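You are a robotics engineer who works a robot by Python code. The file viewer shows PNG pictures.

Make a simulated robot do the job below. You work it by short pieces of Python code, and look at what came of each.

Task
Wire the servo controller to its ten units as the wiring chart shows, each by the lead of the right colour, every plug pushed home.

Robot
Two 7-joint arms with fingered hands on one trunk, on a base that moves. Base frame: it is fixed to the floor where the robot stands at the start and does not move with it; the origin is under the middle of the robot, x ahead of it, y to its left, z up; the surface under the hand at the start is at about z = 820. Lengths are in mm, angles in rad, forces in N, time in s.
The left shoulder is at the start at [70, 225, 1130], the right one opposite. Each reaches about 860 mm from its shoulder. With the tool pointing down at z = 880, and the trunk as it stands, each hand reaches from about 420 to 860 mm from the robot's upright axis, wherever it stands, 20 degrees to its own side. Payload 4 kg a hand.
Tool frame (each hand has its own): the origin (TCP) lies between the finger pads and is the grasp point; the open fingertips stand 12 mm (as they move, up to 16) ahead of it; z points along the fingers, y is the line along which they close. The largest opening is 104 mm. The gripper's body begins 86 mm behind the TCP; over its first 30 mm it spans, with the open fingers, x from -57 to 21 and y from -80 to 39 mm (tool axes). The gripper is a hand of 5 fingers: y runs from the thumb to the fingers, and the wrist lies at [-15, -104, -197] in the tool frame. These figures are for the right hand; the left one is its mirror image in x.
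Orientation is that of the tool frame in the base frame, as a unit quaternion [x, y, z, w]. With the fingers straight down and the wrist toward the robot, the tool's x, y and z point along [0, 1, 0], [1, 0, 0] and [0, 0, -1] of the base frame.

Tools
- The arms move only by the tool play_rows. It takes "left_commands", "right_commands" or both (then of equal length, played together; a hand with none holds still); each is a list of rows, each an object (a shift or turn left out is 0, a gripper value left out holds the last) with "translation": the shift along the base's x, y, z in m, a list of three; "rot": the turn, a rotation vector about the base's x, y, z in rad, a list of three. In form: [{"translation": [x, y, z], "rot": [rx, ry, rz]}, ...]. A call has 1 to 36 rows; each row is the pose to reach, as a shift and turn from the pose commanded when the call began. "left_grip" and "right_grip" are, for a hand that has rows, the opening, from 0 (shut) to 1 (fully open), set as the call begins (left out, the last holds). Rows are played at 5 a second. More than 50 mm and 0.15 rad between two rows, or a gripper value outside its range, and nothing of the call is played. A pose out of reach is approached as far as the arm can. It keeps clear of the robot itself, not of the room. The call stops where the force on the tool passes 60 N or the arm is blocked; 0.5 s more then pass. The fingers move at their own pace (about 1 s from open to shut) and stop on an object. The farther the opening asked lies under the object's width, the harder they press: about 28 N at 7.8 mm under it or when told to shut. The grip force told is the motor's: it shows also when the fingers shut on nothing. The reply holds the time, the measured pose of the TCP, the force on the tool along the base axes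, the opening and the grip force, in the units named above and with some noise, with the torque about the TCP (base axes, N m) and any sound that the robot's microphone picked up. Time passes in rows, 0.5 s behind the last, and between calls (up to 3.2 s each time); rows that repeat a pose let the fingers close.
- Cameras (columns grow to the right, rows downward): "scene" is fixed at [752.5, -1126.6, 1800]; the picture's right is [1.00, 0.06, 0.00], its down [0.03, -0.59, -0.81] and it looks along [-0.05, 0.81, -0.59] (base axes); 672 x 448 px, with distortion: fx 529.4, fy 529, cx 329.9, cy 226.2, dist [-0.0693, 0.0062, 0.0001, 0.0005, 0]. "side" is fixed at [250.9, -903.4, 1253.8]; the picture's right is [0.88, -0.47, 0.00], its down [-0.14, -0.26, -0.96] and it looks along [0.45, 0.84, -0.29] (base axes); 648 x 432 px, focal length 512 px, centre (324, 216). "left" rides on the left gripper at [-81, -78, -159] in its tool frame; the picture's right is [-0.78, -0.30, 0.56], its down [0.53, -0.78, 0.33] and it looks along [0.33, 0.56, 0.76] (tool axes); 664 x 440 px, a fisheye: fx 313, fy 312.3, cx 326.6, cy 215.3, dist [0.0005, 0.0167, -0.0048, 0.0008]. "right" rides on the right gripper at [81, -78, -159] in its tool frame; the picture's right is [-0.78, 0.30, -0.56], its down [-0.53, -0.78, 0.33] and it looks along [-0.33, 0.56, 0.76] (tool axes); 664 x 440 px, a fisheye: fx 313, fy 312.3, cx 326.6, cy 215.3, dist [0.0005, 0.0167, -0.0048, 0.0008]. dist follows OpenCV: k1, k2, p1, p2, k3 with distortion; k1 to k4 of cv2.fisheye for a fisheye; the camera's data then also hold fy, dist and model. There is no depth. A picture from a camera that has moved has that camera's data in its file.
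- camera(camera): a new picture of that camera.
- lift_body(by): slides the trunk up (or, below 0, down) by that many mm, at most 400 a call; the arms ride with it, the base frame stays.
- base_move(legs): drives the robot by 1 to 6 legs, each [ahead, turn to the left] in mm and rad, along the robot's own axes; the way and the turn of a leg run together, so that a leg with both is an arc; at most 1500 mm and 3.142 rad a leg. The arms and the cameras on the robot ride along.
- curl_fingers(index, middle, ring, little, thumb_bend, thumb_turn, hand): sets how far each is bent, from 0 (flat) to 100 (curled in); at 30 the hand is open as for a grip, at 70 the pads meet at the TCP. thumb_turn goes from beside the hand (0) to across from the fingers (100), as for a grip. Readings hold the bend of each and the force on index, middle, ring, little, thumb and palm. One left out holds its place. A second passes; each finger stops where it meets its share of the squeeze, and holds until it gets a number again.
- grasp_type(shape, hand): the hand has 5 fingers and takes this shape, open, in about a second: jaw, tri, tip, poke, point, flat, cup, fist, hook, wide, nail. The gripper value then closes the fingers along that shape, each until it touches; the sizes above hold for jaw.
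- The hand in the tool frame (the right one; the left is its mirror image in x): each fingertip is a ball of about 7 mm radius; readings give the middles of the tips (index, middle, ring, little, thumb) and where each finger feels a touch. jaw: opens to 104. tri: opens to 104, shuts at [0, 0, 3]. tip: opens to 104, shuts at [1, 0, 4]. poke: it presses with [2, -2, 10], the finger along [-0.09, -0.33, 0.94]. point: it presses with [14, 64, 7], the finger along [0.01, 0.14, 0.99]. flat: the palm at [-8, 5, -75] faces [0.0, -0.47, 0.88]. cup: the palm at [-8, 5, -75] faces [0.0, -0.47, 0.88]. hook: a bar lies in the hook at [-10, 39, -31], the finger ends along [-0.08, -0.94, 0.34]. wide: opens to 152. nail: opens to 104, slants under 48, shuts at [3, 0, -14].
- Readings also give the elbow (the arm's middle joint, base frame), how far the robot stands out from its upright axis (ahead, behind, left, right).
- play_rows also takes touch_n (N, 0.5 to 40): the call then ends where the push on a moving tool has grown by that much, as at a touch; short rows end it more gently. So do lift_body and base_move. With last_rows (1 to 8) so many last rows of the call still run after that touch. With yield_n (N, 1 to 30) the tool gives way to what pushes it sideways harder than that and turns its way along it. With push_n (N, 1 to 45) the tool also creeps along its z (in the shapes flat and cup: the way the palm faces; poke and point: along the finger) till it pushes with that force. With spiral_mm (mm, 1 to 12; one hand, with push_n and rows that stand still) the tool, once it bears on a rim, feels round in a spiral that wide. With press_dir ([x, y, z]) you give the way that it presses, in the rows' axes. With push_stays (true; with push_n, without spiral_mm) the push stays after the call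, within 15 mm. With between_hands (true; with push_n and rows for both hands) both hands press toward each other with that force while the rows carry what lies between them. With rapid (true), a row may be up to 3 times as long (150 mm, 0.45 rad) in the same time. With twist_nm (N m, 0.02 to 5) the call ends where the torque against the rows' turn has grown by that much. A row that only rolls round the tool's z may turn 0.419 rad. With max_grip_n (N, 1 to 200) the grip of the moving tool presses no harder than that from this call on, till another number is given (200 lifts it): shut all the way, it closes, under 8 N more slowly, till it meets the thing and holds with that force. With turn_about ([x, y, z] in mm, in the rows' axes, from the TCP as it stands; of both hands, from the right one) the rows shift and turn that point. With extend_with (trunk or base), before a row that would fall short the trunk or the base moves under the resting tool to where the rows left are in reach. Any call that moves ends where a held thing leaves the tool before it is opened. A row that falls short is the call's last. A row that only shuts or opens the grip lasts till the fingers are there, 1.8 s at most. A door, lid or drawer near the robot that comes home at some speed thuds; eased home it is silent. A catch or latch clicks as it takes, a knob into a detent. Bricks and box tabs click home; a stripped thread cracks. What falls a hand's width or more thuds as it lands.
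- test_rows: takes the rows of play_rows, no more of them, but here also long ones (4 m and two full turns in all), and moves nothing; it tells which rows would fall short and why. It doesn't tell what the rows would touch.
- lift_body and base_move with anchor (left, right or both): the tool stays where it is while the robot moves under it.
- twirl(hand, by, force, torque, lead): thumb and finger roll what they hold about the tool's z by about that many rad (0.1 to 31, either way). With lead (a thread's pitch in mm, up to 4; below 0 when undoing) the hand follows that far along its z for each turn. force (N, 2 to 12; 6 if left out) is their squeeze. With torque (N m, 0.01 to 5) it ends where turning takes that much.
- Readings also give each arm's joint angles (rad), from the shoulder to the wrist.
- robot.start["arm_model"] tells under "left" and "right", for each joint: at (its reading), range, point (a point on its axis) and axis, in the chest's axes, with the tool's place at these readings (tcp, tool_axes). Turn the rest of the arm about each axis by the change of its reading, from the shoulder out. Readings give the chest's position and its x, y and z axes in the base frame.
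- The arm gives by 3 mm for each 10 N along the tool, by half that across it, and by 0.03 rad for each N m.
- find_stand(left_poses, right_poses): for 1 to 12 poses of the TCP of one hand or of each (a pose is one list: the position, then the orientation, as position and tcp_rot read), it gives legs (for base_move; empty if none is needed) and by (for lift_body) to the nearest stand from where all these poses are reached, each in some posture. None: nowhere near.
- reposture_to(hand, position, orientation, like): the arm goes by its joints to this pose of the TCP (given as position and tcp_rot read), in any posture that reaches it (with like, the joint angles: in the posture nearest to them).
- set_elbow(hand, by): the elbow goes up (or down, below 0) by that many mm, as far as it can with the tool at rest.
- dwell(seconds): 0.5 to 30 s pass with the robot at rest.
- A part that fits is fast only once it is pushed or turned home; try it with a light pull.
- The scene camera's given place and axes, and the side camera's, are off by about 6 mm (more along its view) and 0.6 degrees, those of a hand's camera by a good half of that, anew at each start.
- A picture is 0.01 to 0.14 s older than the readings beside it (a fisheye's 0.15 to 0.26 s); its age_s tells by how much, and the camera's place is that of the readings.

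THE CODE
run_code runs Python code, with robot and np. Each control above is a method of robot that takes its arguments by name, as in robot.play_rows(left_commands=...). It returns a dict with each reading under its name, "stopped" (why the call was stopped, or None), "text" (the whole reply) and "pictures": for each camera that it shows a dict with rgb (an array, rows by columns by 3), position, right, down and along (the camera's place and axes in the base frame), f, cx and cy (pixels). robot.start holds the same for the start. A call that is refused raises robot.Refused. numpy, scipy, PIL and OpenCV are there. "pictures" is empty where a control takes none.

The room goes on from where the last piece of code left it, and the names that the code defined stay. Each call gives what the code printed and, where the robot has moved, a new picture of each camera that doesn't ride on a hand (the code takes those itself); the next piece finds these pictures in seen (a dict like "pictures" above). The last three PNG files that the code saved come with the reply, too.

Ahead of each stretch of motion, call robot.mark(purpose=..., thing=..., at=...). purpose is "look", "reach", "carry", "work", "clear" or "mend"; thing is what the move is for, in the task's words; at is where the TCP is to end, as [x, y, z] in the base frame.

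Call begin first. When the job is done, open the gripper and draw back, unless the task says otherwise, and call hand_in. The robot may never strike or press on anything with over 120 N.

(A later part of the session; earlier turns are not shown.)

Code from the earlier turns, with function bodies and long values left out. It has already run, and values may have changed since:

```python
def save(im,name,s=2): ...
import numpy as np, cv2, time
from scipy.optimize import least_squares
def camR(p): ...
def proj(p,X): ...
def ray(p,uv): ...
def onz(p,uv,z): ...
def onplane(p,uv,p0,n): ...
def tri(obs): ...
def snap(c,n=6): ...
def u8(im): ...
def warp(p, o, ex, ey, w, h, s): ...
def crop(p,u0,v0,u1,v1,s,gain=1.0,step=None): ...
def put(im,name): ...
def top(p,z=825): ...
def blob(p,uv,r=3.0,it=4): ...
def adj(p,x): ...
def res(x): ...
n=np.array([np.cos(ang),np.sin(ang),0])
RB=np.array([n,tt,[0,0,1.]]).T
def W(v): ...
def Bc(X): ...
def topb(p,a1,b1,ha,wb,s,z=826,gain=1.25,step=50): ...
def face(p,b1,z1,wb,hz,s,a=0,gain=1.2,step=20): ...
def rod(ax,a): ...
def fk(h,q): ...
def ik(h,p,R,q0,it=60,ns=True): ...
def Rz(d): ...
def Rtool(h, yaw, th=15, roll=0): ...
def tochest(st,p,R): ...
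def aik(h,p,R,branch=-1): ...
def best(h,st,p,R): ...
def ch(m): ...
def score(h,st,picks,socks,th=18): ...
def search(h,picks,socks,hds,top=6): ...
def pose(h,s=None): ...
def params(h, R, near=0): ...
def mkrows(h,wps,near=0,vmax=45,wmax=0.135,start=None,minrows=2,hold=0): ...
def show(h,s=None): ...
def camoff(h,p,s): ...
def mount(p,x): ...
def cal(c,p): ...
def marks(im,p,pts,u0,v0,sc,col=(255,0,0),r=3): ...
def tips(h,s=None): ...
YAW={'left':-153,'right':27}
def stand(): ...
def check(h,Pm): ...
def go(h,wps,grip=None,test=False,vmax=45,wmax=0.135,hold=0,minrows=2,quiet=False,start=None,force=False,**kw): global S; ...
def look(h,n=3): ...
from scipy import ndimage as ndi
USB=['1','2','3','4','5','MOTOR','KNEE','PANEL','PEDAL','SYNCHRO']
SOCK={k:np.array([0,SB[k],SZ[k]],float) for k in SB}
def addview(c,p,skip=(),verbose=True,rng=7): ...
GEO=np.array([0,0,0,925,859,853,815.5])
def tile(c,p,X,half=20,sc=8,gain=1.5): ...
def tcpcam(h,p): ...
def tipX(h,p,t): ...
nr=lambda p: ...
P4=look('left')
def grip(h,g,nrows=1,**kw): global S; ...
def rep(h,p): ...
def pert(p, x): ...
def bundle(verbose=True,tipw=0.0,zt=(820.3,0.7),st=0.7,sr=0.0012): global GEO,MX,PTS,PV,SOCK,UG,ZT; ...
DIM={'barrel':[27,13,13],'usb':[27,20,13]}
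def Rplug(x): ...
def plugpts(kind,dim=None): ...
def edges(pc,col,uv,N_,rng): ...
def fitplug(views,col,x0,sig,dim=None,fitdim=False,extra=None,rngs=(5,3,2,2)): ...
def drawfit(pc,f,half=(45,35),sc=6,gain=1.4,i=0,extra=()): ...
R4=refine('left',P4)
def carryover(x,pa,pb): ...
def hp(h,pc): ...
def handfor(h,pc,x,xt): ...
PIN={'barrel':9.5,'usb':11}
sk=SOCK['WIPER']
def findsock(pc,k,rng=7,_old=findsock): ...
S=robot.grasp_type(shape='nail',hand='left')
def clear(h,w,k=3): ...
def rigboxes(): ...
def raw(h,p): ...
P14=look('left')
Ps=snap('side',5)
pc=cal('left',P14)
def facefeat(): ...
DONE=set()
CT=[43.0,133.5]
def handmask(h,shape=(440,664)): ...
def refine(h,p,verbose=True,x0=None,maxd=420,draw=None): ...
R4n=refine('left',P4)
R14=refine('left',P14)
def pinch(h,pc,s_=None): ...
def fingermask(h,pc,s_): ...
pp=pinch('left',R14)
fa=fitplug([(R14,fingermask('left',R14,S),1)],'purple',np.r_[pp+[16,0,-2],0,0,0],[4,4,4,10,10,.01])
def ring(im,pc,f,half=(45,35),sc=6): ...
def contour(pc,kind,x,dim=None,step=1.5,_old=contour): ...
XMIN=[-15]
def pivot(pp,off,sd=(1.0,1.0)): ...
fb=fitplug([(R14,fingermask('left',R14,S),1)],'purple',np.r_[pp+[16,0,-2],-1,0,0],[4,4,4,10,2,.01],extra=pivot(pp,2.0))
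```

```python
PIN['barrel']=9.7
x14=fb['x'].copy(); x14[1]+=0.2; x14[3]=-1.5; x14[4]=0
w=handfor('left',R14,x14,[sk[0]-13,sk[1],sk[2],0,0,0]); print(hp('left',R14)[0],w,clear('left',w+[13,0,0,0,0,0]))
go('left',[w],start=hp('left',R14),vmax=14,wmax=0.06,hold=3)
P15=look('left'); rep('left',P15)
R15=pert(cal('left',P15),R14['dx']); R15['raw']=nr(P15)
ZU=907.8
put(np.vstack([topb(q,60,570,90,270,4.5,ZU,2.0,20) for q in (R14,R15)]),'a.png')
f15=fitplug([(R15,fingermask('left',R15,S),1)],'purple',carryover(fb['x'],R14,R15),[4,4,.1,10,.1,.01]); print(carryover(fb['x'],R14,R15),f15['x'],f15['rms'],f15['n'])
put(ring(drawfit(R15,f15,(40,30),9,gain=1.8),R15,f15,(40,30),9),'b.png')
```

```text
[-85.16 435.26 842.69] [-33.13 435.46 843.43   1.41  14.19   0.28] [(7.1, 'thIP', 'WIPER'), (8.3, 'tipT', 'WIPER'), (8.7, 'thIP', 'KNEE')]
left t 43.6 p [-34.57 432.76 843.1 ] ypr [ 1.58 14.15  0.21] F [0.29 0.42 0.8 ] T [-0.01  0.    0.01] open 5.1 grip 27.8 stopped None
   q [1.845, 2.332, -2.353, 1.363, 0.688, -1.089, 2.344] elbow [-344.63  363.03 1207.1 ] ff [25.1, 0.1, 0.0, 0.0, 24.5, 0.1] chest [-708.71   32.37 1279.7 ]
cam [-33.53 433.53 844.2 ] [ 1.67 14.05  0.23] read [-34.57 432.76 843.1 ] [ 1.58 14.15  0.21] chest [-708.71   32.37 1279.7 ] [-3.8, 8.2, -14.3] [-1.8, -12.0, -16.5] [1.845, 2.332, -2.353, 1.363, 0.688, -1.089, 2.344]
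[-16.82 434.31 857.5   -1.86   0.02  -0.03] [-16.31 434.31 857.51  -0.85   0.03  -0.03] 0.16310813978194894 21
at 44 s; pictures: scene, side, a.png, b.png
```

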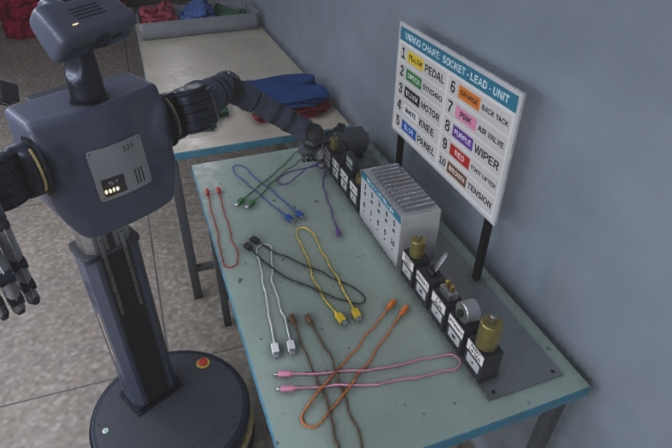

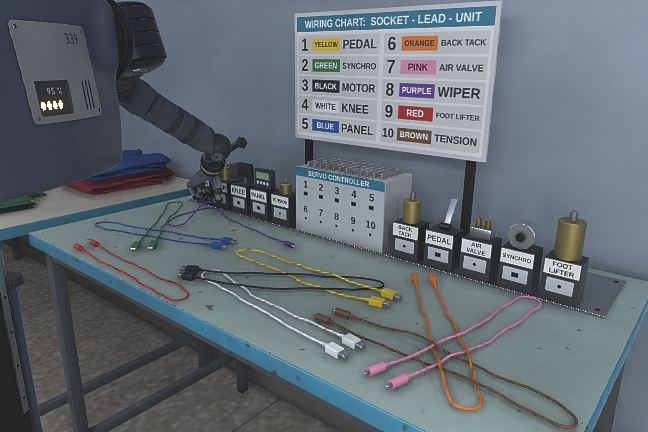

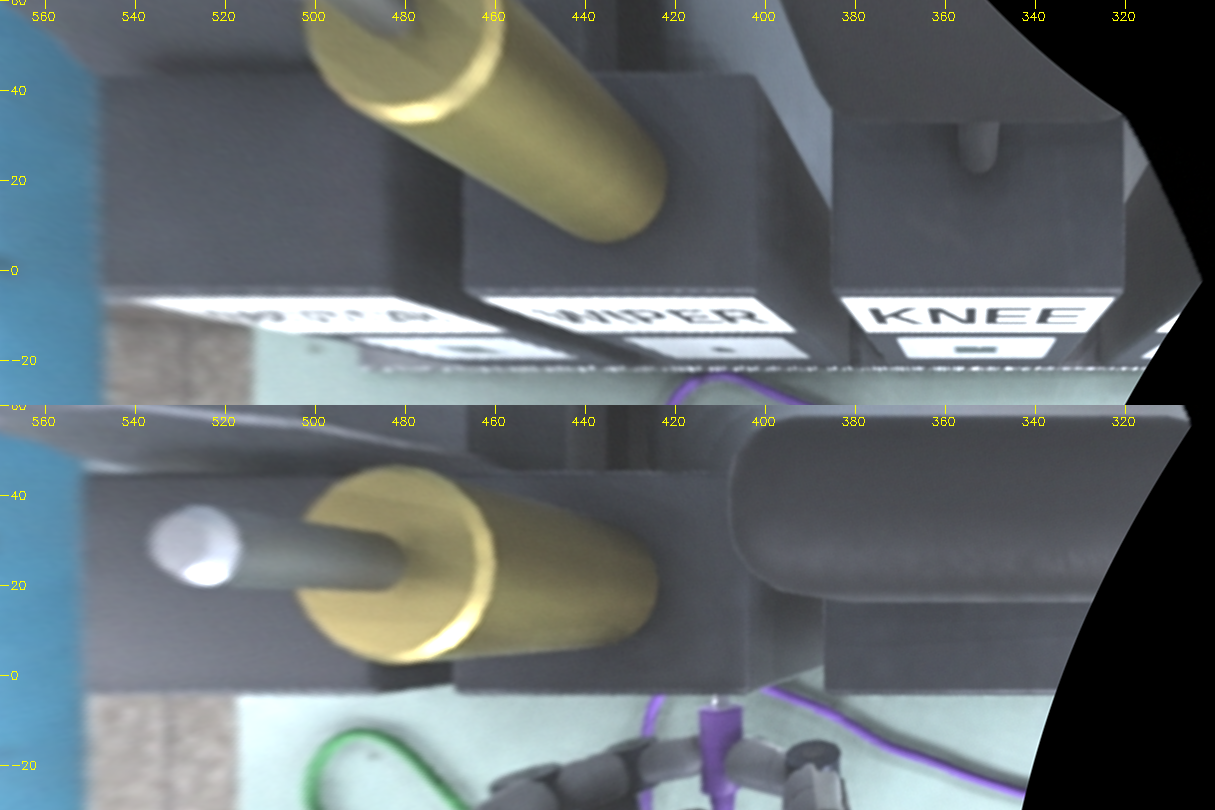

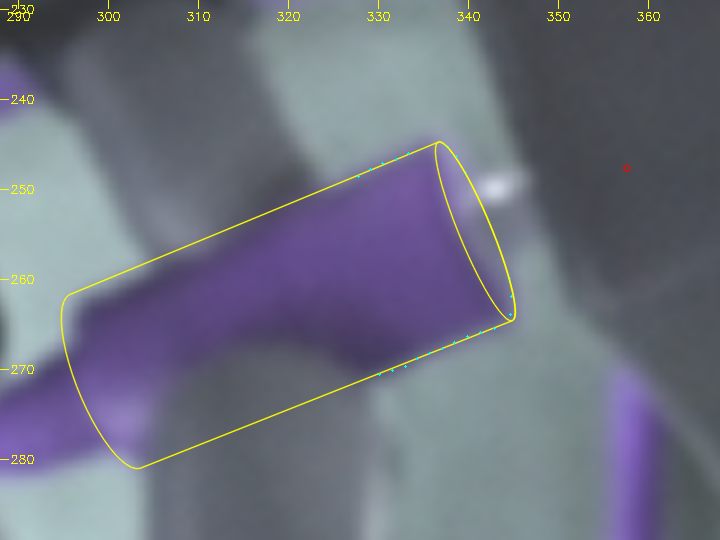

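```python
EOFF={}
def topfeat():
    P_,T_,N_,tag=[],[],[],[]
    for k,c in SOCK.items():
        if k.isdigit(): continue
        for nm,sgn in (('l',1),('r',-1)):
            for a in np.arange(3,46,3.): P_.append([c[0]+.7+a,c[1]+sgn*32.4,ZU]);T_.append([1,0,0]);N_.append([0,1,0]);tag.append(k+nm)
        for nm,a in (('f',.7),('b',49)):
            for b in np.arange(-28,29,4.): P_.append([c[0]+a,c[1]+b,ZU]);T_.append([0,1,0]);N_.append([1,0,0]);tag.append(k+nm)
    for nm,p0,p1,nn in CTOP:
        p0,p1=np.array(p0,float),np.array(p1,float); L=np.linalg.norm(p1-p0)
        for s_ in np.linspace(0,1,int(min(25,max(5,L/3)))): P_.append(p0+(p1-p0)*s_);T_.append((p1-p0)/L);N_.append(nn);tag.append(nm)
    P_,T_,N_=map(lambda v:np.array(v,float),(P_,T_,N_)); return P_,T_,N_,np.array(tag)
CTOP=[]
def hidden(c,P_):
    out=np.zeros(len(P_),bool); D=c-P_
    for nm,lo,hi in rigboxes():
        if not(nm.endswith('top') or nm in('ctrl',)): continue
        lo=np.array(lo,float)-1.5;hi=np.array(hi,float)+1.5; lo[2]+=2.5
        if nm=='ctrl': lo[:2]+=4;hi-=[4,4,5]
        with np.errstate(all='ignore'): t0=(lo-P_)/D;t1=(hi-P_)/D
        tn=np.minimum(t0,t1).max(1);tf=np.maximum(t0,t1).min(1); out|=(tf>np.maximum(tn,0.005))&(tn<1)
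    return out
def topmeas(h,q,rng,maxd=260):
    P_,T_,N_,tag=topfeat(); P_=P_+N_*np.array([EOFF.get(t,(0,0))[0] for t in tag])[:,None]; pol=np.array([EOFF.get(t,(0,0))[1] for t in tag])
    c=Bc(q['position']); uv=proj(q,W(P_)); ii=np.clip(np.round(uv).astype(int),0,[663,439])
    ok=(uv[:,0]>6)&(uv[:,0]<657)&(uv[:,1]>6)&(uv[:,1]<433)&(handmask(h)[ii[:,1],ii[:,0]]==0)&(np.linalg.norm(P_-c,axis=1)<maxd)&((W(P_)-q['position'])@q['along']>0)&~hidden(c,P_)
    g=q['rgb'].astype(np.float32).mean(2); s_=np.arange(-rng-1,rng+1.001,.1); out=[]
    for t in sorted(set(tag[ok])):
        i=np.where(ok&(tag==t))[0]
        if len(i)<3: continue
        Q=proj(q,W(P_[i,None]+N_[i,None]*s_[None,:,None])).astype(np.float32); pr=np.log(cv2.remap(g,Q[...,0],Q[...,1],cv2.INTER_CUBIC)+15)
        gr=np.median(np.gradient(ndi.gaussian_filter1d(pr,2,axis=1),.1,axis=1),axis=0); a=gr*pol[i[0]] if pol[i[0]] else abs(gr)
        j=10+np.argmax((a*np.exp(-.5*(s_/(1.3*rng))**2))[10:-10]); sgn=np.sign(gr[j]); w=np.clip(gr*sgn-.5*abs(gr[j]),0,None)*(abs(s_-s_[j])<1)
        if abs(gr[j])>0.045: out.append((str(t),P_[i].mean(0),N_[i[0]],(w*s_).sum()/w.sum(),sgn,abs(gr[j])))
    return out
def learn(h,q):
    EOFF.clear()
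    for t,X,N_,o,sgn,st in topmeas(h,q,1.5):
        if t[-1]=='f' and not t.startswith('c'): continue
        EOFF[t]=(o,sgn)
    print({k:round(float(v[0]),1) for k,v in EOFF.items()})
def near(h,p,dx0,verbose=True):
    pc=cal(h,p); x=np.array(dx0,float).copy(); xp=x*np.array([.6,.6,.6,.5,.5,.5])
    x=xp.copy()
    for rng in (4.5,2,1.2):
        q=pert(pc,x); M=[m for m in topmeas(h,q,rng) if m[0] in EOFF or m[0][-1]=='f']
        rays=[W(X+N_*o)-q['position'] for t,X,N_,o,sg,st in M]; cv_=[camR(q)@r for r in rays]
        def r0(y):
            q2=pert(pc,y); c=Bc(q2['position']); R=RB.T@camR(q2).T; r=[]
            for (t,X,N_,o,sg,st),v in zip(M,cv_):
                d=R@v; r.append(((c+d*(X[2]-c[2])/d[2])-X)@N_/(np.linalg.norm(v)/120)**1.5)
            return np.array(r)
        def rs(y):
            r=r0(y)/0.15; return np.r_[np.sign(r)*np.sqrt(3*np.log1p(r*r/3)),(y[:3]-xp[:3])/1.2,(y[3:]-xp[3:])/0.0013]
        sol=least_squares(rs,x,x_scale=[1,1,1,.001,.001,.001]); x=sol.x
    q=pert(pc,x); q['raw']=nr(p); q['dx']=x
    if verbose: print('near',x[:3],np.degrees(x[3:]),'sd',np.sqrt(np.diag(np.linalg.inv(sol.jac.T@sol.jac)))[:3],{m[0]:round(float(r),2) for m,r in zip(M,r0(x))})
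    return q
learn('left',R14); R15=near('left',P15,R14['dx'])
f15=fitplug([(R15,fingermask('left',R15,S),1)],'purple',carryover(fb['x'],R14,R15),[4,4,.1,10,.1,.01]); print(f15['x'],sk,hp('left',R15)[0])
put(np.vstack([topb(q,60,570,90,270,4.5,ZU,2.0,20) for q in (R14,R15)]),'a.png')
```

```text
{'KNEEl': 0.4, 'KNEEr': -0.6, 'MOTORr': -0.6, 'WIPERl': 0.6}
near [ 1.24  1.24 -0.35] [ 0.01 -0.1  -0.03] sd [0.26 1.2  1.19] {'KNEEf': -0.05, 'WIPERf': 0.06}
[-16.77 433.43 857.66  -0.79  -0.06  -0.05] [ -5.44 434.21 857.31] [-31.95 434.83 843.79]
at 44 s; pictures: a.png
```

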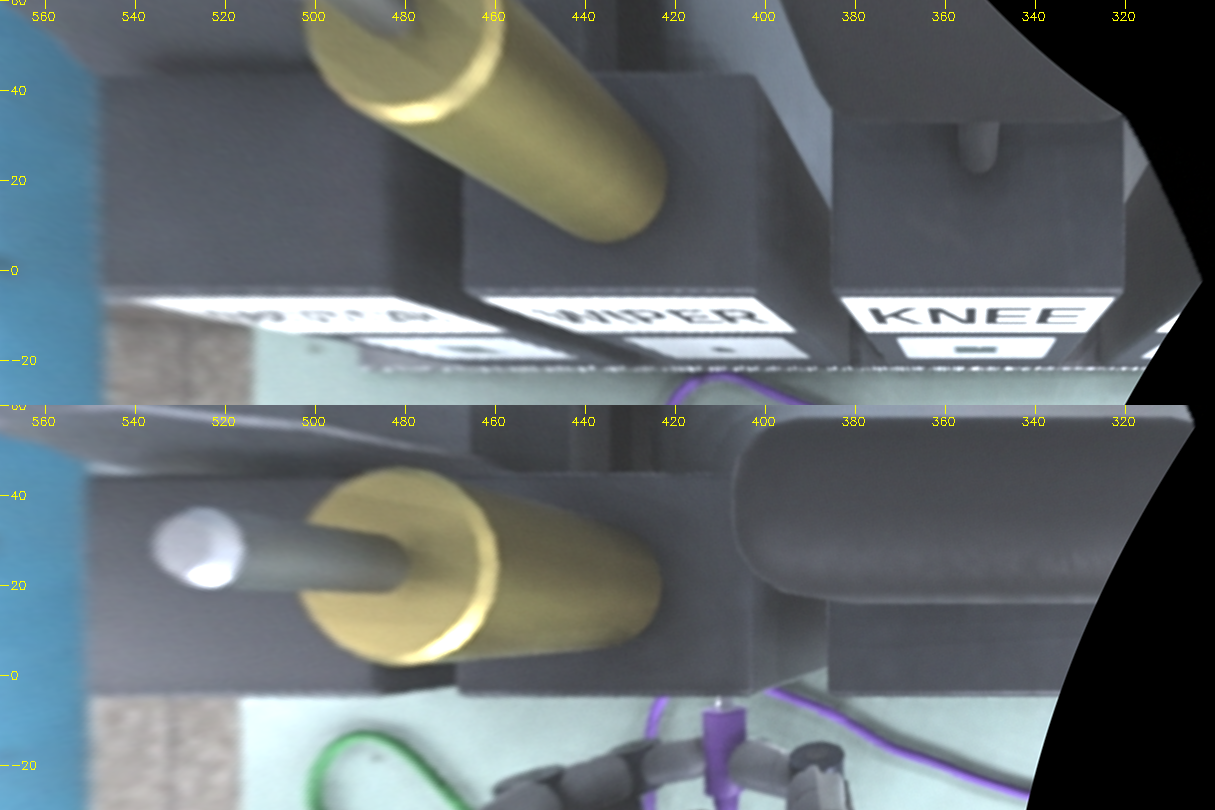

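```python
def topfeat():
    P_,T_,N_,tag=[],[],[],[]
    for k,c in SOCK.items():
        if k.isdigit(): continue
        for nm,sgn in (('l',1),('r',-1)):
            for a in np.arange(2,7.1,.5): P_.append([c[0]+.7+a,c[1]+sgn*32.4,ZU]);T_.append([1,0,0]);N_.append([0,1,0]);tag.append(k+nm)
        for b in np.arange(-28,29,4.): P_.append([c[0]+.7,c[1]+b,ZU]);T_.append([0,1,0]);N_.append([1,0,0]);tag.append(k+'f')
    for nm,p0,p1,nn in CTOP:
        p0,p1=np.array(p0,float),np.array(p1,float); L=np.linalg.norm(p1-p0)
        for s_ in np.linspace(0,1,int(min(25,max(7,L/3)))): P_.append(p0+(p1-p0)*s_);T_.append((p1-p0)/L);N_.append(nn);tag.append(nm)
    P_,T_,N_=map(lambda v:np.array(v,float),(P_,T_,N_)); return P_,T_,N_,np.array(tag)
def hidden(c,P_):
    out=np.zeros(len(P_),bool); D=c-P_; f=GEO[0]
    lo=np.array([f+1.5,-137,800]);hi=np.array([f+130,129,991])
    with np.errstate(all='ignore'): t0=(lo-P_)/D;t1=(hi-P_)/D
    tn=np.minimum(t0,t1).max(1);tf=np.maximum(t0,t1).min(1); return (tf>np.maximum(tn,0.005))&(tn<1)
def learn(h,q):
    EOFF.clear()
    for t,X,N_,o,sgn,st in topmeas(h,q,1.8):
        if t[-1]=='f': continue
        EOFF[t]=(o,0)
    print({k:round(float(v[0]),1) for k,v in EOFF.items()})
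learn('left',R14); R15=near('left',P15,R14['dx'])
f15=fitplug([(R15,fingermask('left',R15,S),1)],'purple',carryover(fb['x'],R14,R15),[4,4,.1,10,.1,.01]); print(f15['x'],sk,hp('left',R15)[0])
put(np.vstack([topb(q,20,570,40,270,4.5,ZU,2.0,20) for q in (R14,R15)]),'a.png')
```

```text
{'KNEEl': 0.3, 'KNEEr': -0.5, 'MOTORr': -0.2, 'WIPERl': 0.7}
near [ 0.99  1.22 -1.88] [-0.   -0.1  -0.01] sd [0.19 0.22 0.37] {'KNEEf': -0.06, 'KNEEl': -0.02, 'MOTORf': 0.1, 'MOTORr': 0.53, 'WIPERf': 0.03, 'WIPERl': -0.07}
[-17.05 433.36 856.1   -0.77  -0.06  -0.06] [ -5.44 434.21 857.31] [-32.24 434.75 842.23]
at 44 s; pictures: a.png
```

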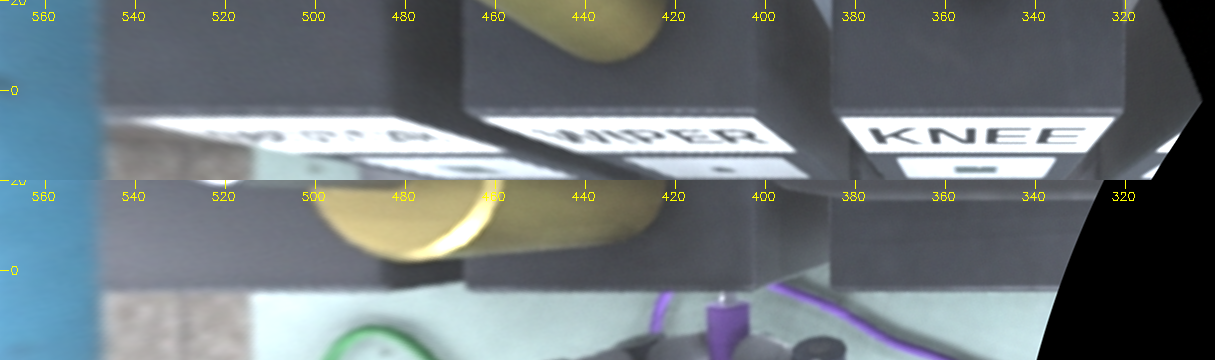

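```python
robot.mark(purpose='work',thing='push the purple plug into the WIPER socket',at=W([-21,435,843]).tolist())
def step(h,ds,show_=True,**kw):
    global S
    rows=[dict(translation=(RB@np.array(d,float)/1000).tolist()) for d in ds]
    S=robot.play_rows(**{h+'_commands':rows},**kw)
    if show_:
        show(h); print('   tips',S[h+'_fingertips'][0],S[h+'_fingertips'][4],S.get(h+'_touch'))
    for l in S['text'].split('\n'):
        if not l.startswith(('left_','right_','clock','trunk travel','robot x','stands out','chest ')) and 'joints allow' not in l: print('   >>',l)
    return S
c=np.array([0,0.7,1.2])
step('left',[c*.6+[.3,0,0],c+[.6,0,0]]+[c+[a,0,0] for a in (1.5,2.5,3.5,4.5,5.5,6.5,7.5,7.5,7.5)],touch_n=3)
P16=look('left'); rep('left',P16); R16=near('left',P16,R15['dx'])
f16=fitplug([(R16,fingermask('left',R16,S),1)],'purple',carryover(f15['x'],R15,R16),[4,4,.1,10,.1,.01]); print(f16['x'],sk,hp('left',R16)[0])
Ps=snap('side',4);Pc=snap('scene',4)
put(np.hstack([drawfit(R16,f16,(40,30),7,gain=1.8),drawfit(cal('scene',Pc),f16,(14,14),15,1.6,None,[sk])]),'b.png')
```

```text
left t 46.0 p [-30.63 436.42 845.5 ] ypr [ 1.58 14.15  0.21] F [-0.29  0.34 -1.4 ] T [-0.02 -0.02  0.  ] open 5.1 grip 27.8 stopped stopped in row 10 (left hand): the force on the tool changed by as much as was asked; the commanded pose now lies on the row's line, as far along as the tool got
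   q [1.845, 2.325, -2.347, 1.347, 0.696, -1.086, 2.332] elbow [-343.02  365.82 1207.1 ] ff [24.5, 0.0, 0.0, 0.1, 23.8, 0.0] chest [-708.85   32.54 1279.7 ]
   tips [-4.0, 8.6, -13.7] [-3.0, -12.7, -15.6] [[-4.0, 5.2, -13.7], None, None, None, [-3.3, -7.8, -13.9]]
   >> stopped in row 10 (left hand): the force on the tool changed by as much as was asked; the commanded pose now lies on the row's line, as far along as the tool got
cam [-28.58 434.54 845.56] [ 1.59 14.07  0.2 ] read [-30.63 436.42 845.5 ] [ 1.58 14.15  0.21] chest [-708.85   32.54 1279.7 ] [-4.0, 8.6, -13.7] [-3.0, -12.7, -15.6] [1.845, 2.325, -2.347, 1.347, 0.696, -1.086, 2.332]
near [ 0.17  1.88 -1.94] [ 0.   -0.05  0.05] sd [0.2  0.22 0.34] {'KNEEf': -0.09, 'KNEEl': -0.03, 'MOTORf': 0.3, 'MOTORr': 0.17, 'WIPERf': 0.04, 'WIPERl': -0.11}
[-15.4  434.62 857.45  -6.02  -0.09  -0.08] [ -5.44 434.21 857.31] [-28.34 436.38 843.6 ]
at 46 s; pictures: scene, side, b.png
```

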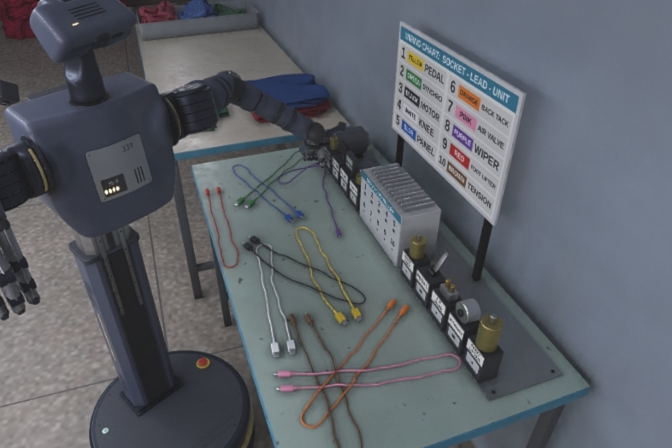

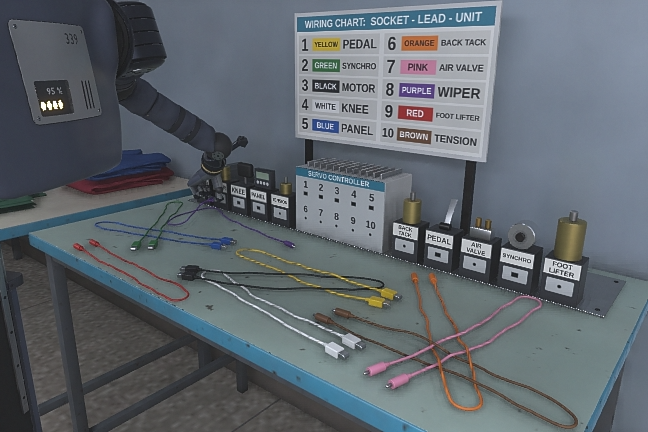

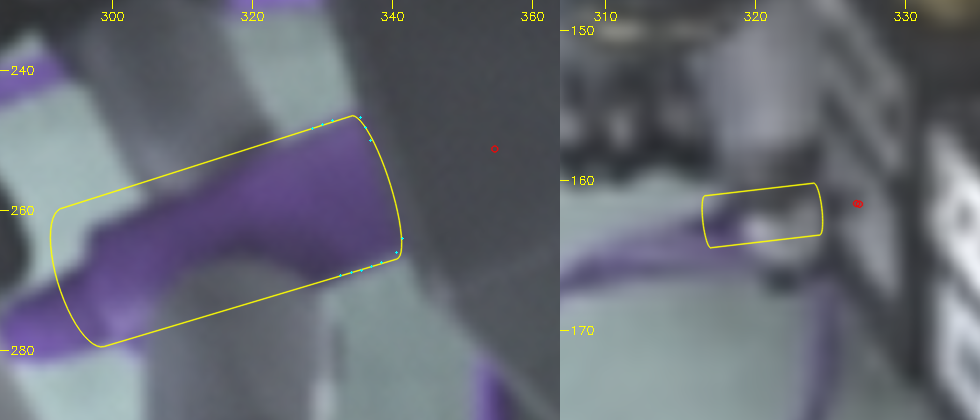

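```python
XMIN[0]=-40
def state(h,col,prevR,prevx,draw=True,sig=(4,4,.1,10,.1,.01)):
    P=look(h,2); R=near(h,P,prevR['dx'],verbose=False); x0=carryover(prevx,prevR,R)
    m=fingermask(h,R,S); c=Bc(R['position'])
    if c[0]>GEO[0]:   # the top's front edge hides the plug's front
        zt=ZU if prevx[2]<900 and abs(prevx[1])>140 else 993.
        q=proj(R,W(np.array([[GEO[0]-1.2,prevx[1]+b,zt] for b in np.linspace(-70,70,15)]+[[GEO[0]+40,prevx[1]+b,zt] for b in np.linspace(70,-70,15)])))
        cv2.fillPoly(m,[np.round(q).astype(np.int32)],1)
    f=fitplug([(R,m,1)],col,x0,sig); print('hand',hp(h,R)[0],'plug',f['x'],'rigid',x0,'rms',round(f['rms'],2),f['n'])
    if draw: put(drawfit(R,f,(48,34),7,gain=1.8),'b.png')
    return R,f
step('left',[[a,0,0] for a in (1,2,3,4,4,4)],touch_n=8)
R17,f17=state('left','purple',R15,f15['x'])
```

```text
left t 47.4 p [-29.5 435.5 846.9] ypr [ 1.68 13.9   0.13] F [-4.36  0.22 -0.7 ] T [-0.   -0.01 -0.02] open 5.1 grip 27.7 stopped None
   q [1.85, 2.318, -2.349, 1.337, 0.702, -1.086, 2.327] elbow [-341.88  362.62 1206.6 ] ff [24.6, 0.0, 0.1, 0.1, 24.6, 0.0] chest [-708.9    31.15 1280.2 ]
   tips [-4.0, 8.6, -13.7] [-2.7, -11.8, -15.8] [[-3.7, 4.9, -13.0], None, None, None, [-3.5, -8.4, -12.7]]
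hand [-26.32 436.5  846.48] plug [-10.36 434.66 860.33   0.17  -0.13   0.  ] rigid [-11.1  435.11 860.33  -0.67  -0.13   0.  ] rms 0.06 6
at 47 s; pictures: scene, side, b.png
```

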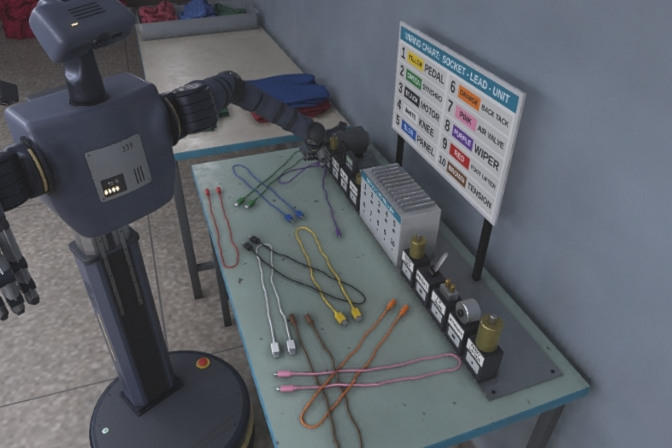

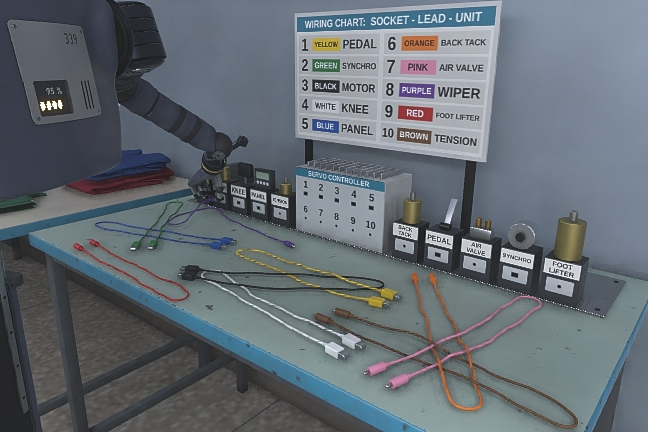

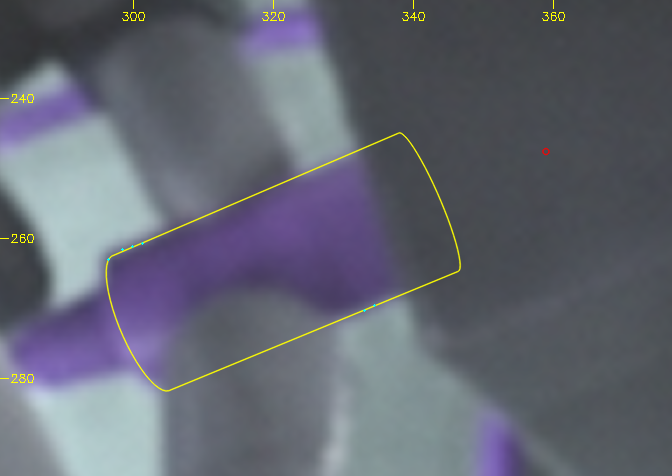

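```python
step('left',[[a,0,-0.15*min(a,6)] for a in (1.5,3,4.5,6,7,8,9,9,9)],touch_n=12)
R18,f18=state('left','purple',R15,f15['x']); print(S['text'][-300:])
```

```text
left t 49.4 p [-21.55 437.34 845.9 ] ypr [ 1.95 14.07  0.3 ] F [-9.06  0.15 -1.4 ] T [-0.   -0.13 -0.01] open 4.9 grip 28.3 stopped None
   q [1.869, 2.299, -2.36, 1.3, 0.712, -1.082, 2.313] elbow [-333.24  362.76 1206.2 ] ff [26.0, 0.0, 0.1, 0.0, 25.9, 0.0] chest [-709.57   31.87 1279.1 ]
   tips [-4.0, 8.6, -13.7] [-1.4, -11.8, -15.9] [[-4.2, 5.6, -12.4], None, None, None, [-2.1, -8.4, -13.3]]
   >> heard: snap
hand [-19.85 437.08 845.28] plug [ -4.35 435.64 859.1    0.42  -0.19   0.08] rigid [ -4.62 435.72 859.1   -0.47  -0.19   0.08] rms 0.08 4
ool's z of: [2.618, -1.222]
trunk travel left (down, up): [-775.0, 165.0]
robot x, y, heading: [176.0, -104.9, -0.7]
stands out: [600.0, 270.0, 819.0, 549.0]
chest position: [173.1, -101.7, 1279.1]
chest axes: [[0.7648, -0.6443, 0.0006], [0.6443, 0.7648, 0.0011], [-0.0012, -0.0005, 1.0]]
heard: snap
at 49 s; pictures: scene, side, b.png
```

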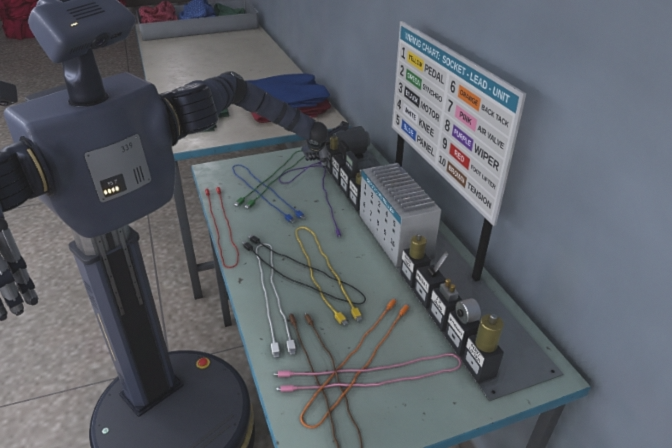

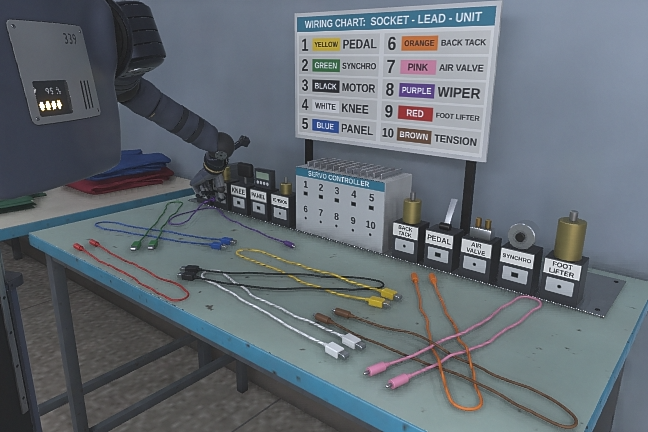

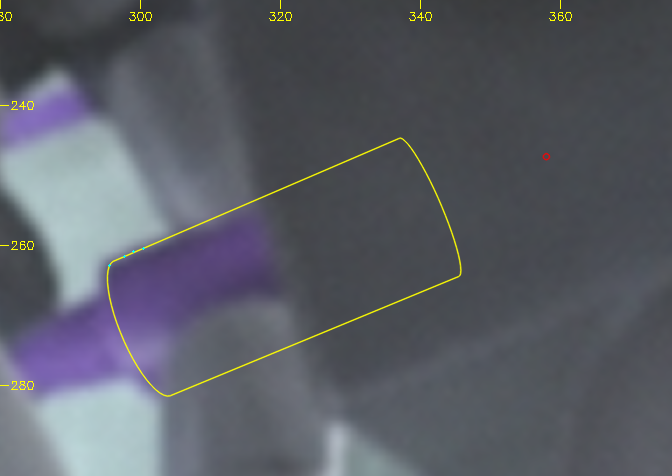

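```python
robot.mark(purpose='work',thing='light pull on the purple plug in WIPER',at=W([-24,436,845]).tolist())
step('left',[[-1.5,0,0],[-2.7,0,0],[-3.6,0,0],[-3.6,0,0],[-3.6,0,0]])
R19,f19=state('left','purple',R15,f15['x'],draw=False)
```

```text
left t 50.5 p [-23.04 436.13 845.1 ] ypr [ 1.69 14.04  0.22] F [-5.67 -0.31 -1.4 ] T [-0.01 -0.07  0.02] open 4.9 grip 28.1 stopped None
   q [1.866, 2.304, -2.356, 1.309, 0.709, -1.082, 2.316] elbow [-337.99  362.06 1205.6 ] ff [25.5, 0.0, 0.0, 0.0, 25.1, 0.0] chest [-708.68   31.92 1280.5 ]
   tips [-3.8, 8.1, -14.3] [-2.9, -11.8, -16.7] [[-3.7, 4.3, -13.1], None, None, None, [-2.6, -9.1, -14.6]]
hand [-20.33 437.37 845.17] plug [ -4.13 435.33 859.02  -0.11  -0.06   0.11] rigid [ -5.14 435.95 859.02  -0.67  -0.06   0.11] rms 0.05 3
at 51 s; pictures: scene, side
```

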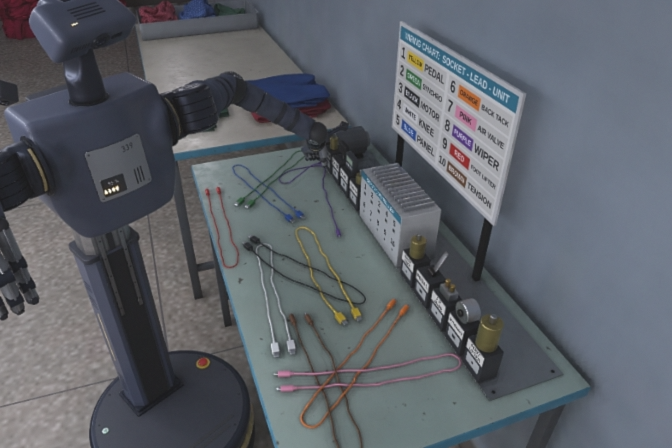

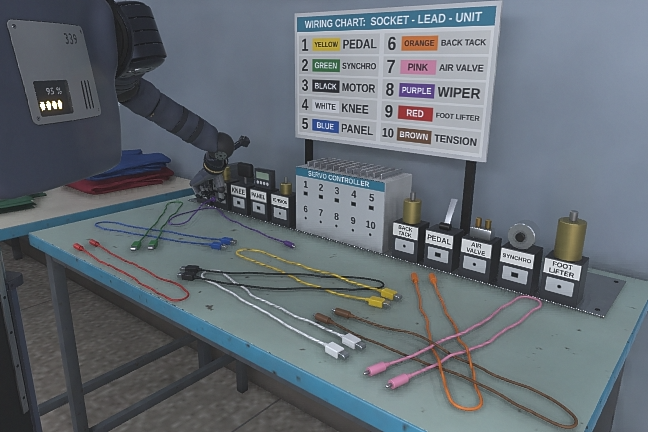

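```python
step('left',[[-a,0,0] for a in (1,2,3,4,5,5,5)],touch_n=8)
R19,f19=state('left','purple',R15,f15['x'],draw=False)
```

```text
left t 52.1 p [-24.62 434.19 844.  ] ypr [ 1.47 14.04  0.25] F [ 2.77 -0.63 -0.2 ] T [-0.02  0.04 -0.07] open 4.8 grip 27.5 stopped None
   q [1.859, 2.311, -2.353, 1.323, 0.703, -1.08, 2.32] elbow [-337.6   360.92 1205.2 ] ff [25.2, 0.0, 0.0, 0.0, 25.2, 0.1] chest [-706.74   31.64 1279.8 ]
   tips [-3.8, 8.1, -14.3] [-5.2, -12.9, -16.1] [[-4.0, 3.8, -13.1], None, None, None, [-5.7, -7.9, -14.1]]
hand [-22.3  435.91 844.86] plug [ -4.69 432.69 858.67  -0.97  -0.27   0.04] rigid [ -7.05 434.43 858.67  -0.99  -0.27   0.04] rms 0.06 3
at 52 s; pictures: scene, side
```

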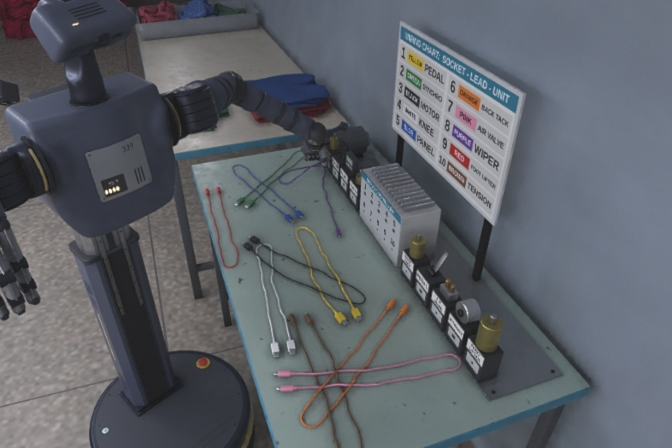

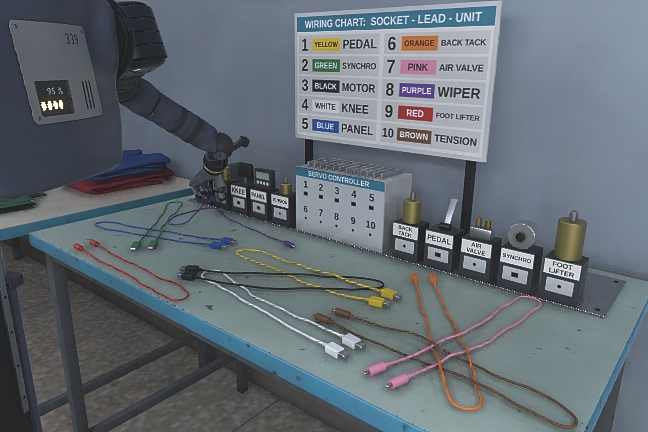

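```python
DONE.add('WIPER')
def go(h,wps,grip=None,test=False,vmax=45,wmax=0.135,hold=0,minrows=2,quiet=False,start=None,force=False,wait=0,mincl=2.0,**kw):
    global S
    rows,Pm=mkrows(h,wps,YAW[h],vmax,wmax,start=start,hold=hold,minrows=minrows)
    rows=[dict(translation=[0,0,0])]*wait+rows
    if len(rows)>36: raise RuntimeError('too many rows %d'%len(rows))
    r=robot.test_rows(**{h+'_commands':rows})
    bad='short' in r['text']; cl=min((clear(h,w,1)[0],i) for i,w in enumerate(Pm))
    if test or bad: print(len(rows),r['text'],check(h,Pm))
    if test or cl[0][0]<5: print('clearance',cl)
    if test: return
    if (bad or cl[0][0]<mincl) and not force: raise RuntimeError('path falls short or is too close; not played')
    a={h+'_commands':rows}
    if grip is not None: a[h+'_grip']=grip
    S=robot.play_rows(**a,**kw)
    YAW[h]=params(h,pose(h)[1],Pm[-1][3])[0]
    if not quiet: show(h)
    for l in S['text'].split('\n'):
        if not l.startswith(('left_','right_','clock','trunk travel','robot x','stands out','chest ')) and 'joints allow' not in l: print('   >>',l)
    return S
robot.mark(purpose='clear',thing='purple plug in WIPER',at=W([-40,434,885]).tolist())
p,R=pose('left')
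go('left',[[p[0]-3,p[1],p[2]+22,1,14],[-50,425,895,-3,15]],grip=0.25,wait=2,vmax=22)
robot.mark(purpose='reach',thing='second purple plug',at=W([-101,64,815]).tolist())
go('left',[[-100,250,905,-55,17],[-101,64,845,-100,18]],hold=3)
P20=look('left'); R20=refine('left',P20); rep('left',P20)
put(crop(P20,0,0,664,440,1.6,1.4),'a.png')
XMIN[0]=-40
f20=fitplug([(R20,fingermask('left',R20,S),1)],'purple',[-104,48,ZT+6.2,-100,0,0],[5,5,.01,10,.01,.01],rngs=(7,4,2,2)); print(f20['x'],f20['rms'],f20['n'])
put(np.hstack([drawfit(R20,f20,gain=1.6),crop(snap('side',3),180,175,240,222,9,1.5)[:420]]),'b.png')
```

```text
left t 54.8 p [-52.14 427.19 895.  ] ypr [-2.87 15.08  0.13] F [-0.18  0.08  0.7 ] T [-0.01 -0.01 -0.01] open 26.6 grip 0.1 stopped None
   q [1.646, 2.414, -2.197, 1.58, 0.7, -1.096, 2.332] elbow [-375.05  385.82 1251.8 ] ff [0.0, 0.0, 0.0, 0.1, 0.0, 0.0] chest [-707.12   31.26 1282.  ]
left t 58.6 p [-99.47  60.65 847.5 ] ypr [-100.02   17.76   -0.14] F [ 0.29  0.42 -0.3 ] T [-0.01 -0.04  0.  ] open 26.5 grip 0.0 stopped None
   q [1.536, 2.053, -2.477, 1.969, -0.164, -0.429, 2.267] elbow [-273.54  331.67 1266.9 ] ff [0.0, 0.0, 0.0, 0.1, 0.0, 0.1] chest [-707.5    29.58 1278.7 ]
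refine n 244 ['1', '10', '2', '3', '4', '7', '8', '9', 'BACK', 'PANEL', 'PEDAL', 'TENSION', 'ctrl'] [ 1.36  0.16 -0.42] [ 0.02  0.17 -0.04] sd [0.2  0.15 0.22] med 0.15 bias [ 0.07 -0.29]
cam [-99.58  60.21 848.01] [-100.     17.64   -0.04] read [-99.47  60.65 847.5 ] [-100.02   17.76   -0.14] chest [-707.5    29.58 1278.7 ] [-2.2, 19.7, -13.1] [-2.9, -21.1, -14.7] [1.536, 2.053, -2.477, 1.969, -0.164, -0.429, 2.267]
[-104.44   51.82  825.57 -103.72   -0.     -0.  ] 0.36269004489774925 30
at 59 s; pictures: scene, side, a.png, b.png
```

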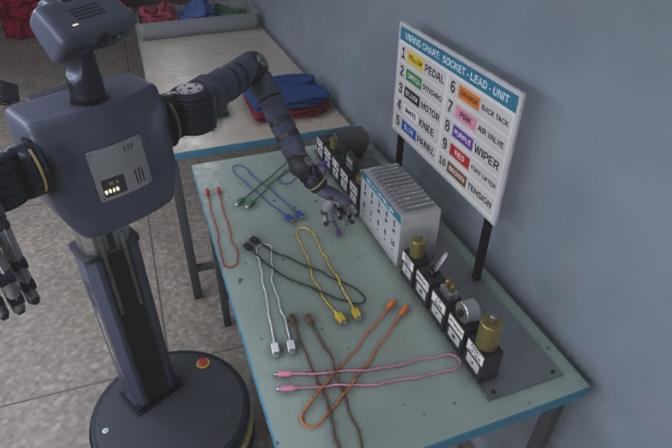

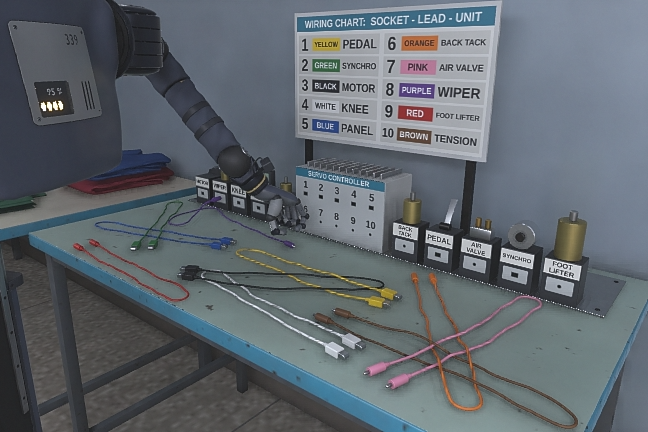

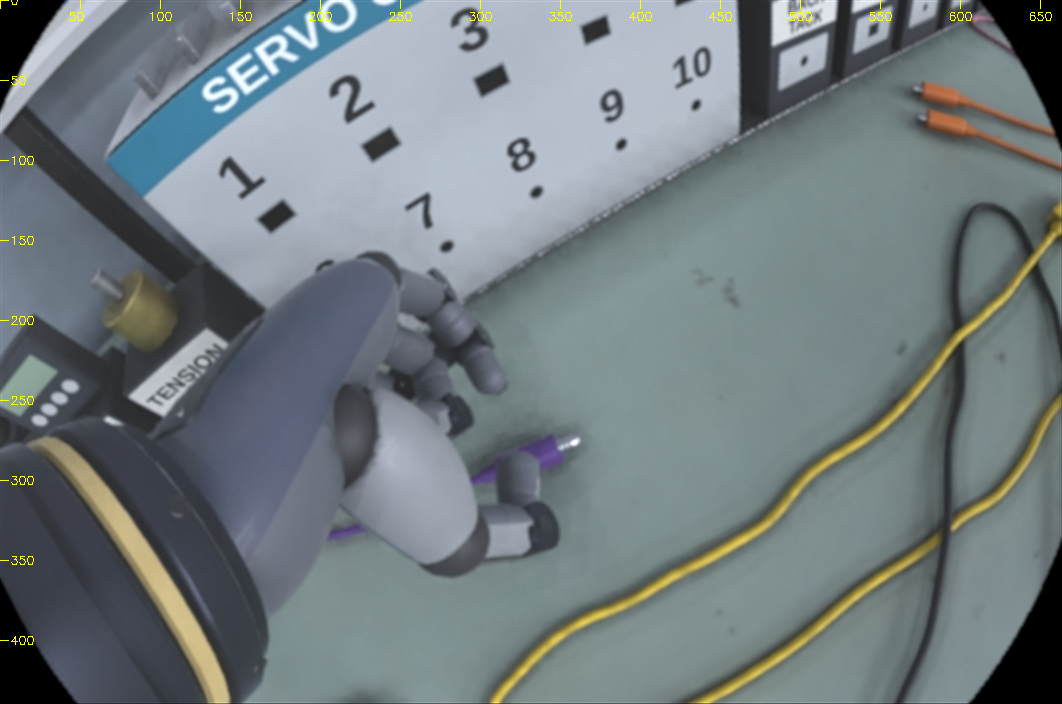

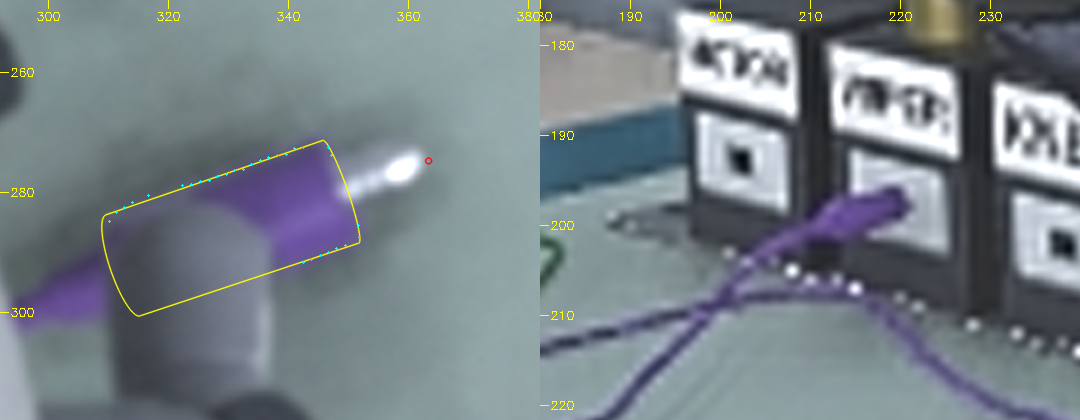

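```python
def grabpose(h,x,th,back=16,yaw=None):
    yaw=x[3] if yaw is None else yaw; R=Rtool(h,yaw,th); sg=1 if h=='right' else -1
    t=np.array([3.0*sg,-1.2,-14.5]); c=x[:3]+Rplug(x)@[-back,0,0]; p=c-R@t
    p[2]=ZT+9.3+(R@t)[2]*-1
    return np.r_[p,yaw,th,0]
def pick(h,col,R,x,th=18,back=16,yaw=None,close=True):
    w=grabpose(h,x,th,back,yaw); st=hp(h,R); print('grab',w,clear(h,w,2))
    go(h,[w+[0,0,max(8,min(14,st[0][2]-w[2]-8)),0,0,0],w-[0,0,5,0,0,0]],start=st,vmax=5,wmax=0.05,touch_n=3)
    print('   tips',S[h+'_fingertips'][0],S[h+'_fingertips'][4],S.get(h+'_touch'))
    if abs(pose(h)[0][2]-w[2])>3.5 or not S['stopped']: raise RuntimeError('touch at an unexpected height')
    if close:
        grip(h,0.0,nrows=1,max_grip_n=6,push_n=3); grip(h,0.0,nrows=2,max_grip_n=200,push_n=3)
pick('left','purple',R20,f20['x'])
P21=look('left'); R21=refine('left',P21)
f21=fitplug([(R21,fingermask('left',R21,S),1)],'purple',f20['x'],[5,5,.01,10,.01,.01]); print(f21['x'],f21['rms'],f21['n'],Rplug(f21['x']).T@(pinch('left',R21)-f21['x'][:3]))
put(ring(drawfit(R21,f21,(40,30),9,gain=1.8),R21,f21,(40,30),9),'b.png')
```

```text
grab [ -99.87   65.5   813.95 -103.72   18.      0.  ] [(49.8, 'idxPIP', 'ctrl'), (51.7, 'litMCP', 'ctrl')]
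left t 61.1 p [-101.67   66.48  813.4 ] ypr [-103.62   18.21    0.06] F [-0.34 -0.29  0.4 ] T [-0.01  0.04  0.  ] open 26.6 grip 0.1 stopped stopped in row 10 (left hand): the force on the tool changed by as much as was asked; the commanded pose now lies on the row's line, as far along as the tool got
   q [1.386, 1.834, -2.576, 1.847, -0.709, -0.485, 2.943] elbow [-224.65  287.9  1280.7 ] ff [0.1, 0.0, 0.1, 0.0, 1.0, 0.1] chest [-707.68   30.96 1282.  ]
   >> stopped in row 10 (left hand): the force on the tool changed by as much as was asked; the commanded pose now lies on the row's line, as far along as the tool got
   tips [-2.2, 19.7, -13.1] [-2.9, -21.1, -14.7] [None, None, None, None, [2.1, -24.4, -8.0]]
left t 62.6 p [-101.7    67.68  812.9 ] ypr [-103.6    18.13    0.15] F [-0.28  0.88  2.8 ] T [0.   0.01 0.01] open 8.2 grip 6.1 stopped None
   q [1.379, 1.829, -2.576, 1.845, -0.716, -0.492, 2.955] elbow [-222.47  284.59 1279.3 ] ff [7.3, 0.0, 0.0, 0.0, 6.8, 0.0] chest [-707.96   31.07 1282.  ]
   tips [-4.8, 9.9, -13.6] [-2.9, -13.1, -15.3] [[-3.4, 6.0, -13.0], None, None, None, [-2.5, -7.8, -13.6]]
left t 63.5 p [-101.55   67.51  812.9 ] ypr [-103.59   18.22    0.22] F [-0.16 -0.37  3.6 ] T [0.02 0.04 0.01] open 6.9 grip 23.0 stopped None
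   q [1.374, 1.826, -2.574, 1.843, -0.719, -0.494, 2.962] elbow [-221.33  281.39 1282.  ] ff [14.4, 0.0, 0.1, 0.1, 17.5, 0.0] chest [-708.22   30.97 1282.  ]
   tips [-9.8, 8.0, -13.9] [-2.9, -13.1, -15.3] [[-9.1, 4.4, -12.3], None, None, None, [-4.3, -8.4, -12.5]]
refine n 195 ['1', '10', '2', '3', '6', '7', '8', '9', 'BACK', 'PANEL', 'TENSION', 'ctrl'] [ 1.48  1.25 -0.5 ] [-0.04  0.16  0.12] sd [0.19 0.16 0.25] med 0.18 bias [-0.01 -0.28]
[-107.8    51.73  825.57 -108.51    0.      0.  ] 0.235397953586981 27 [-15.16  -1.35   3.31]
at 63 s; pictures: scene, side, b.png
```

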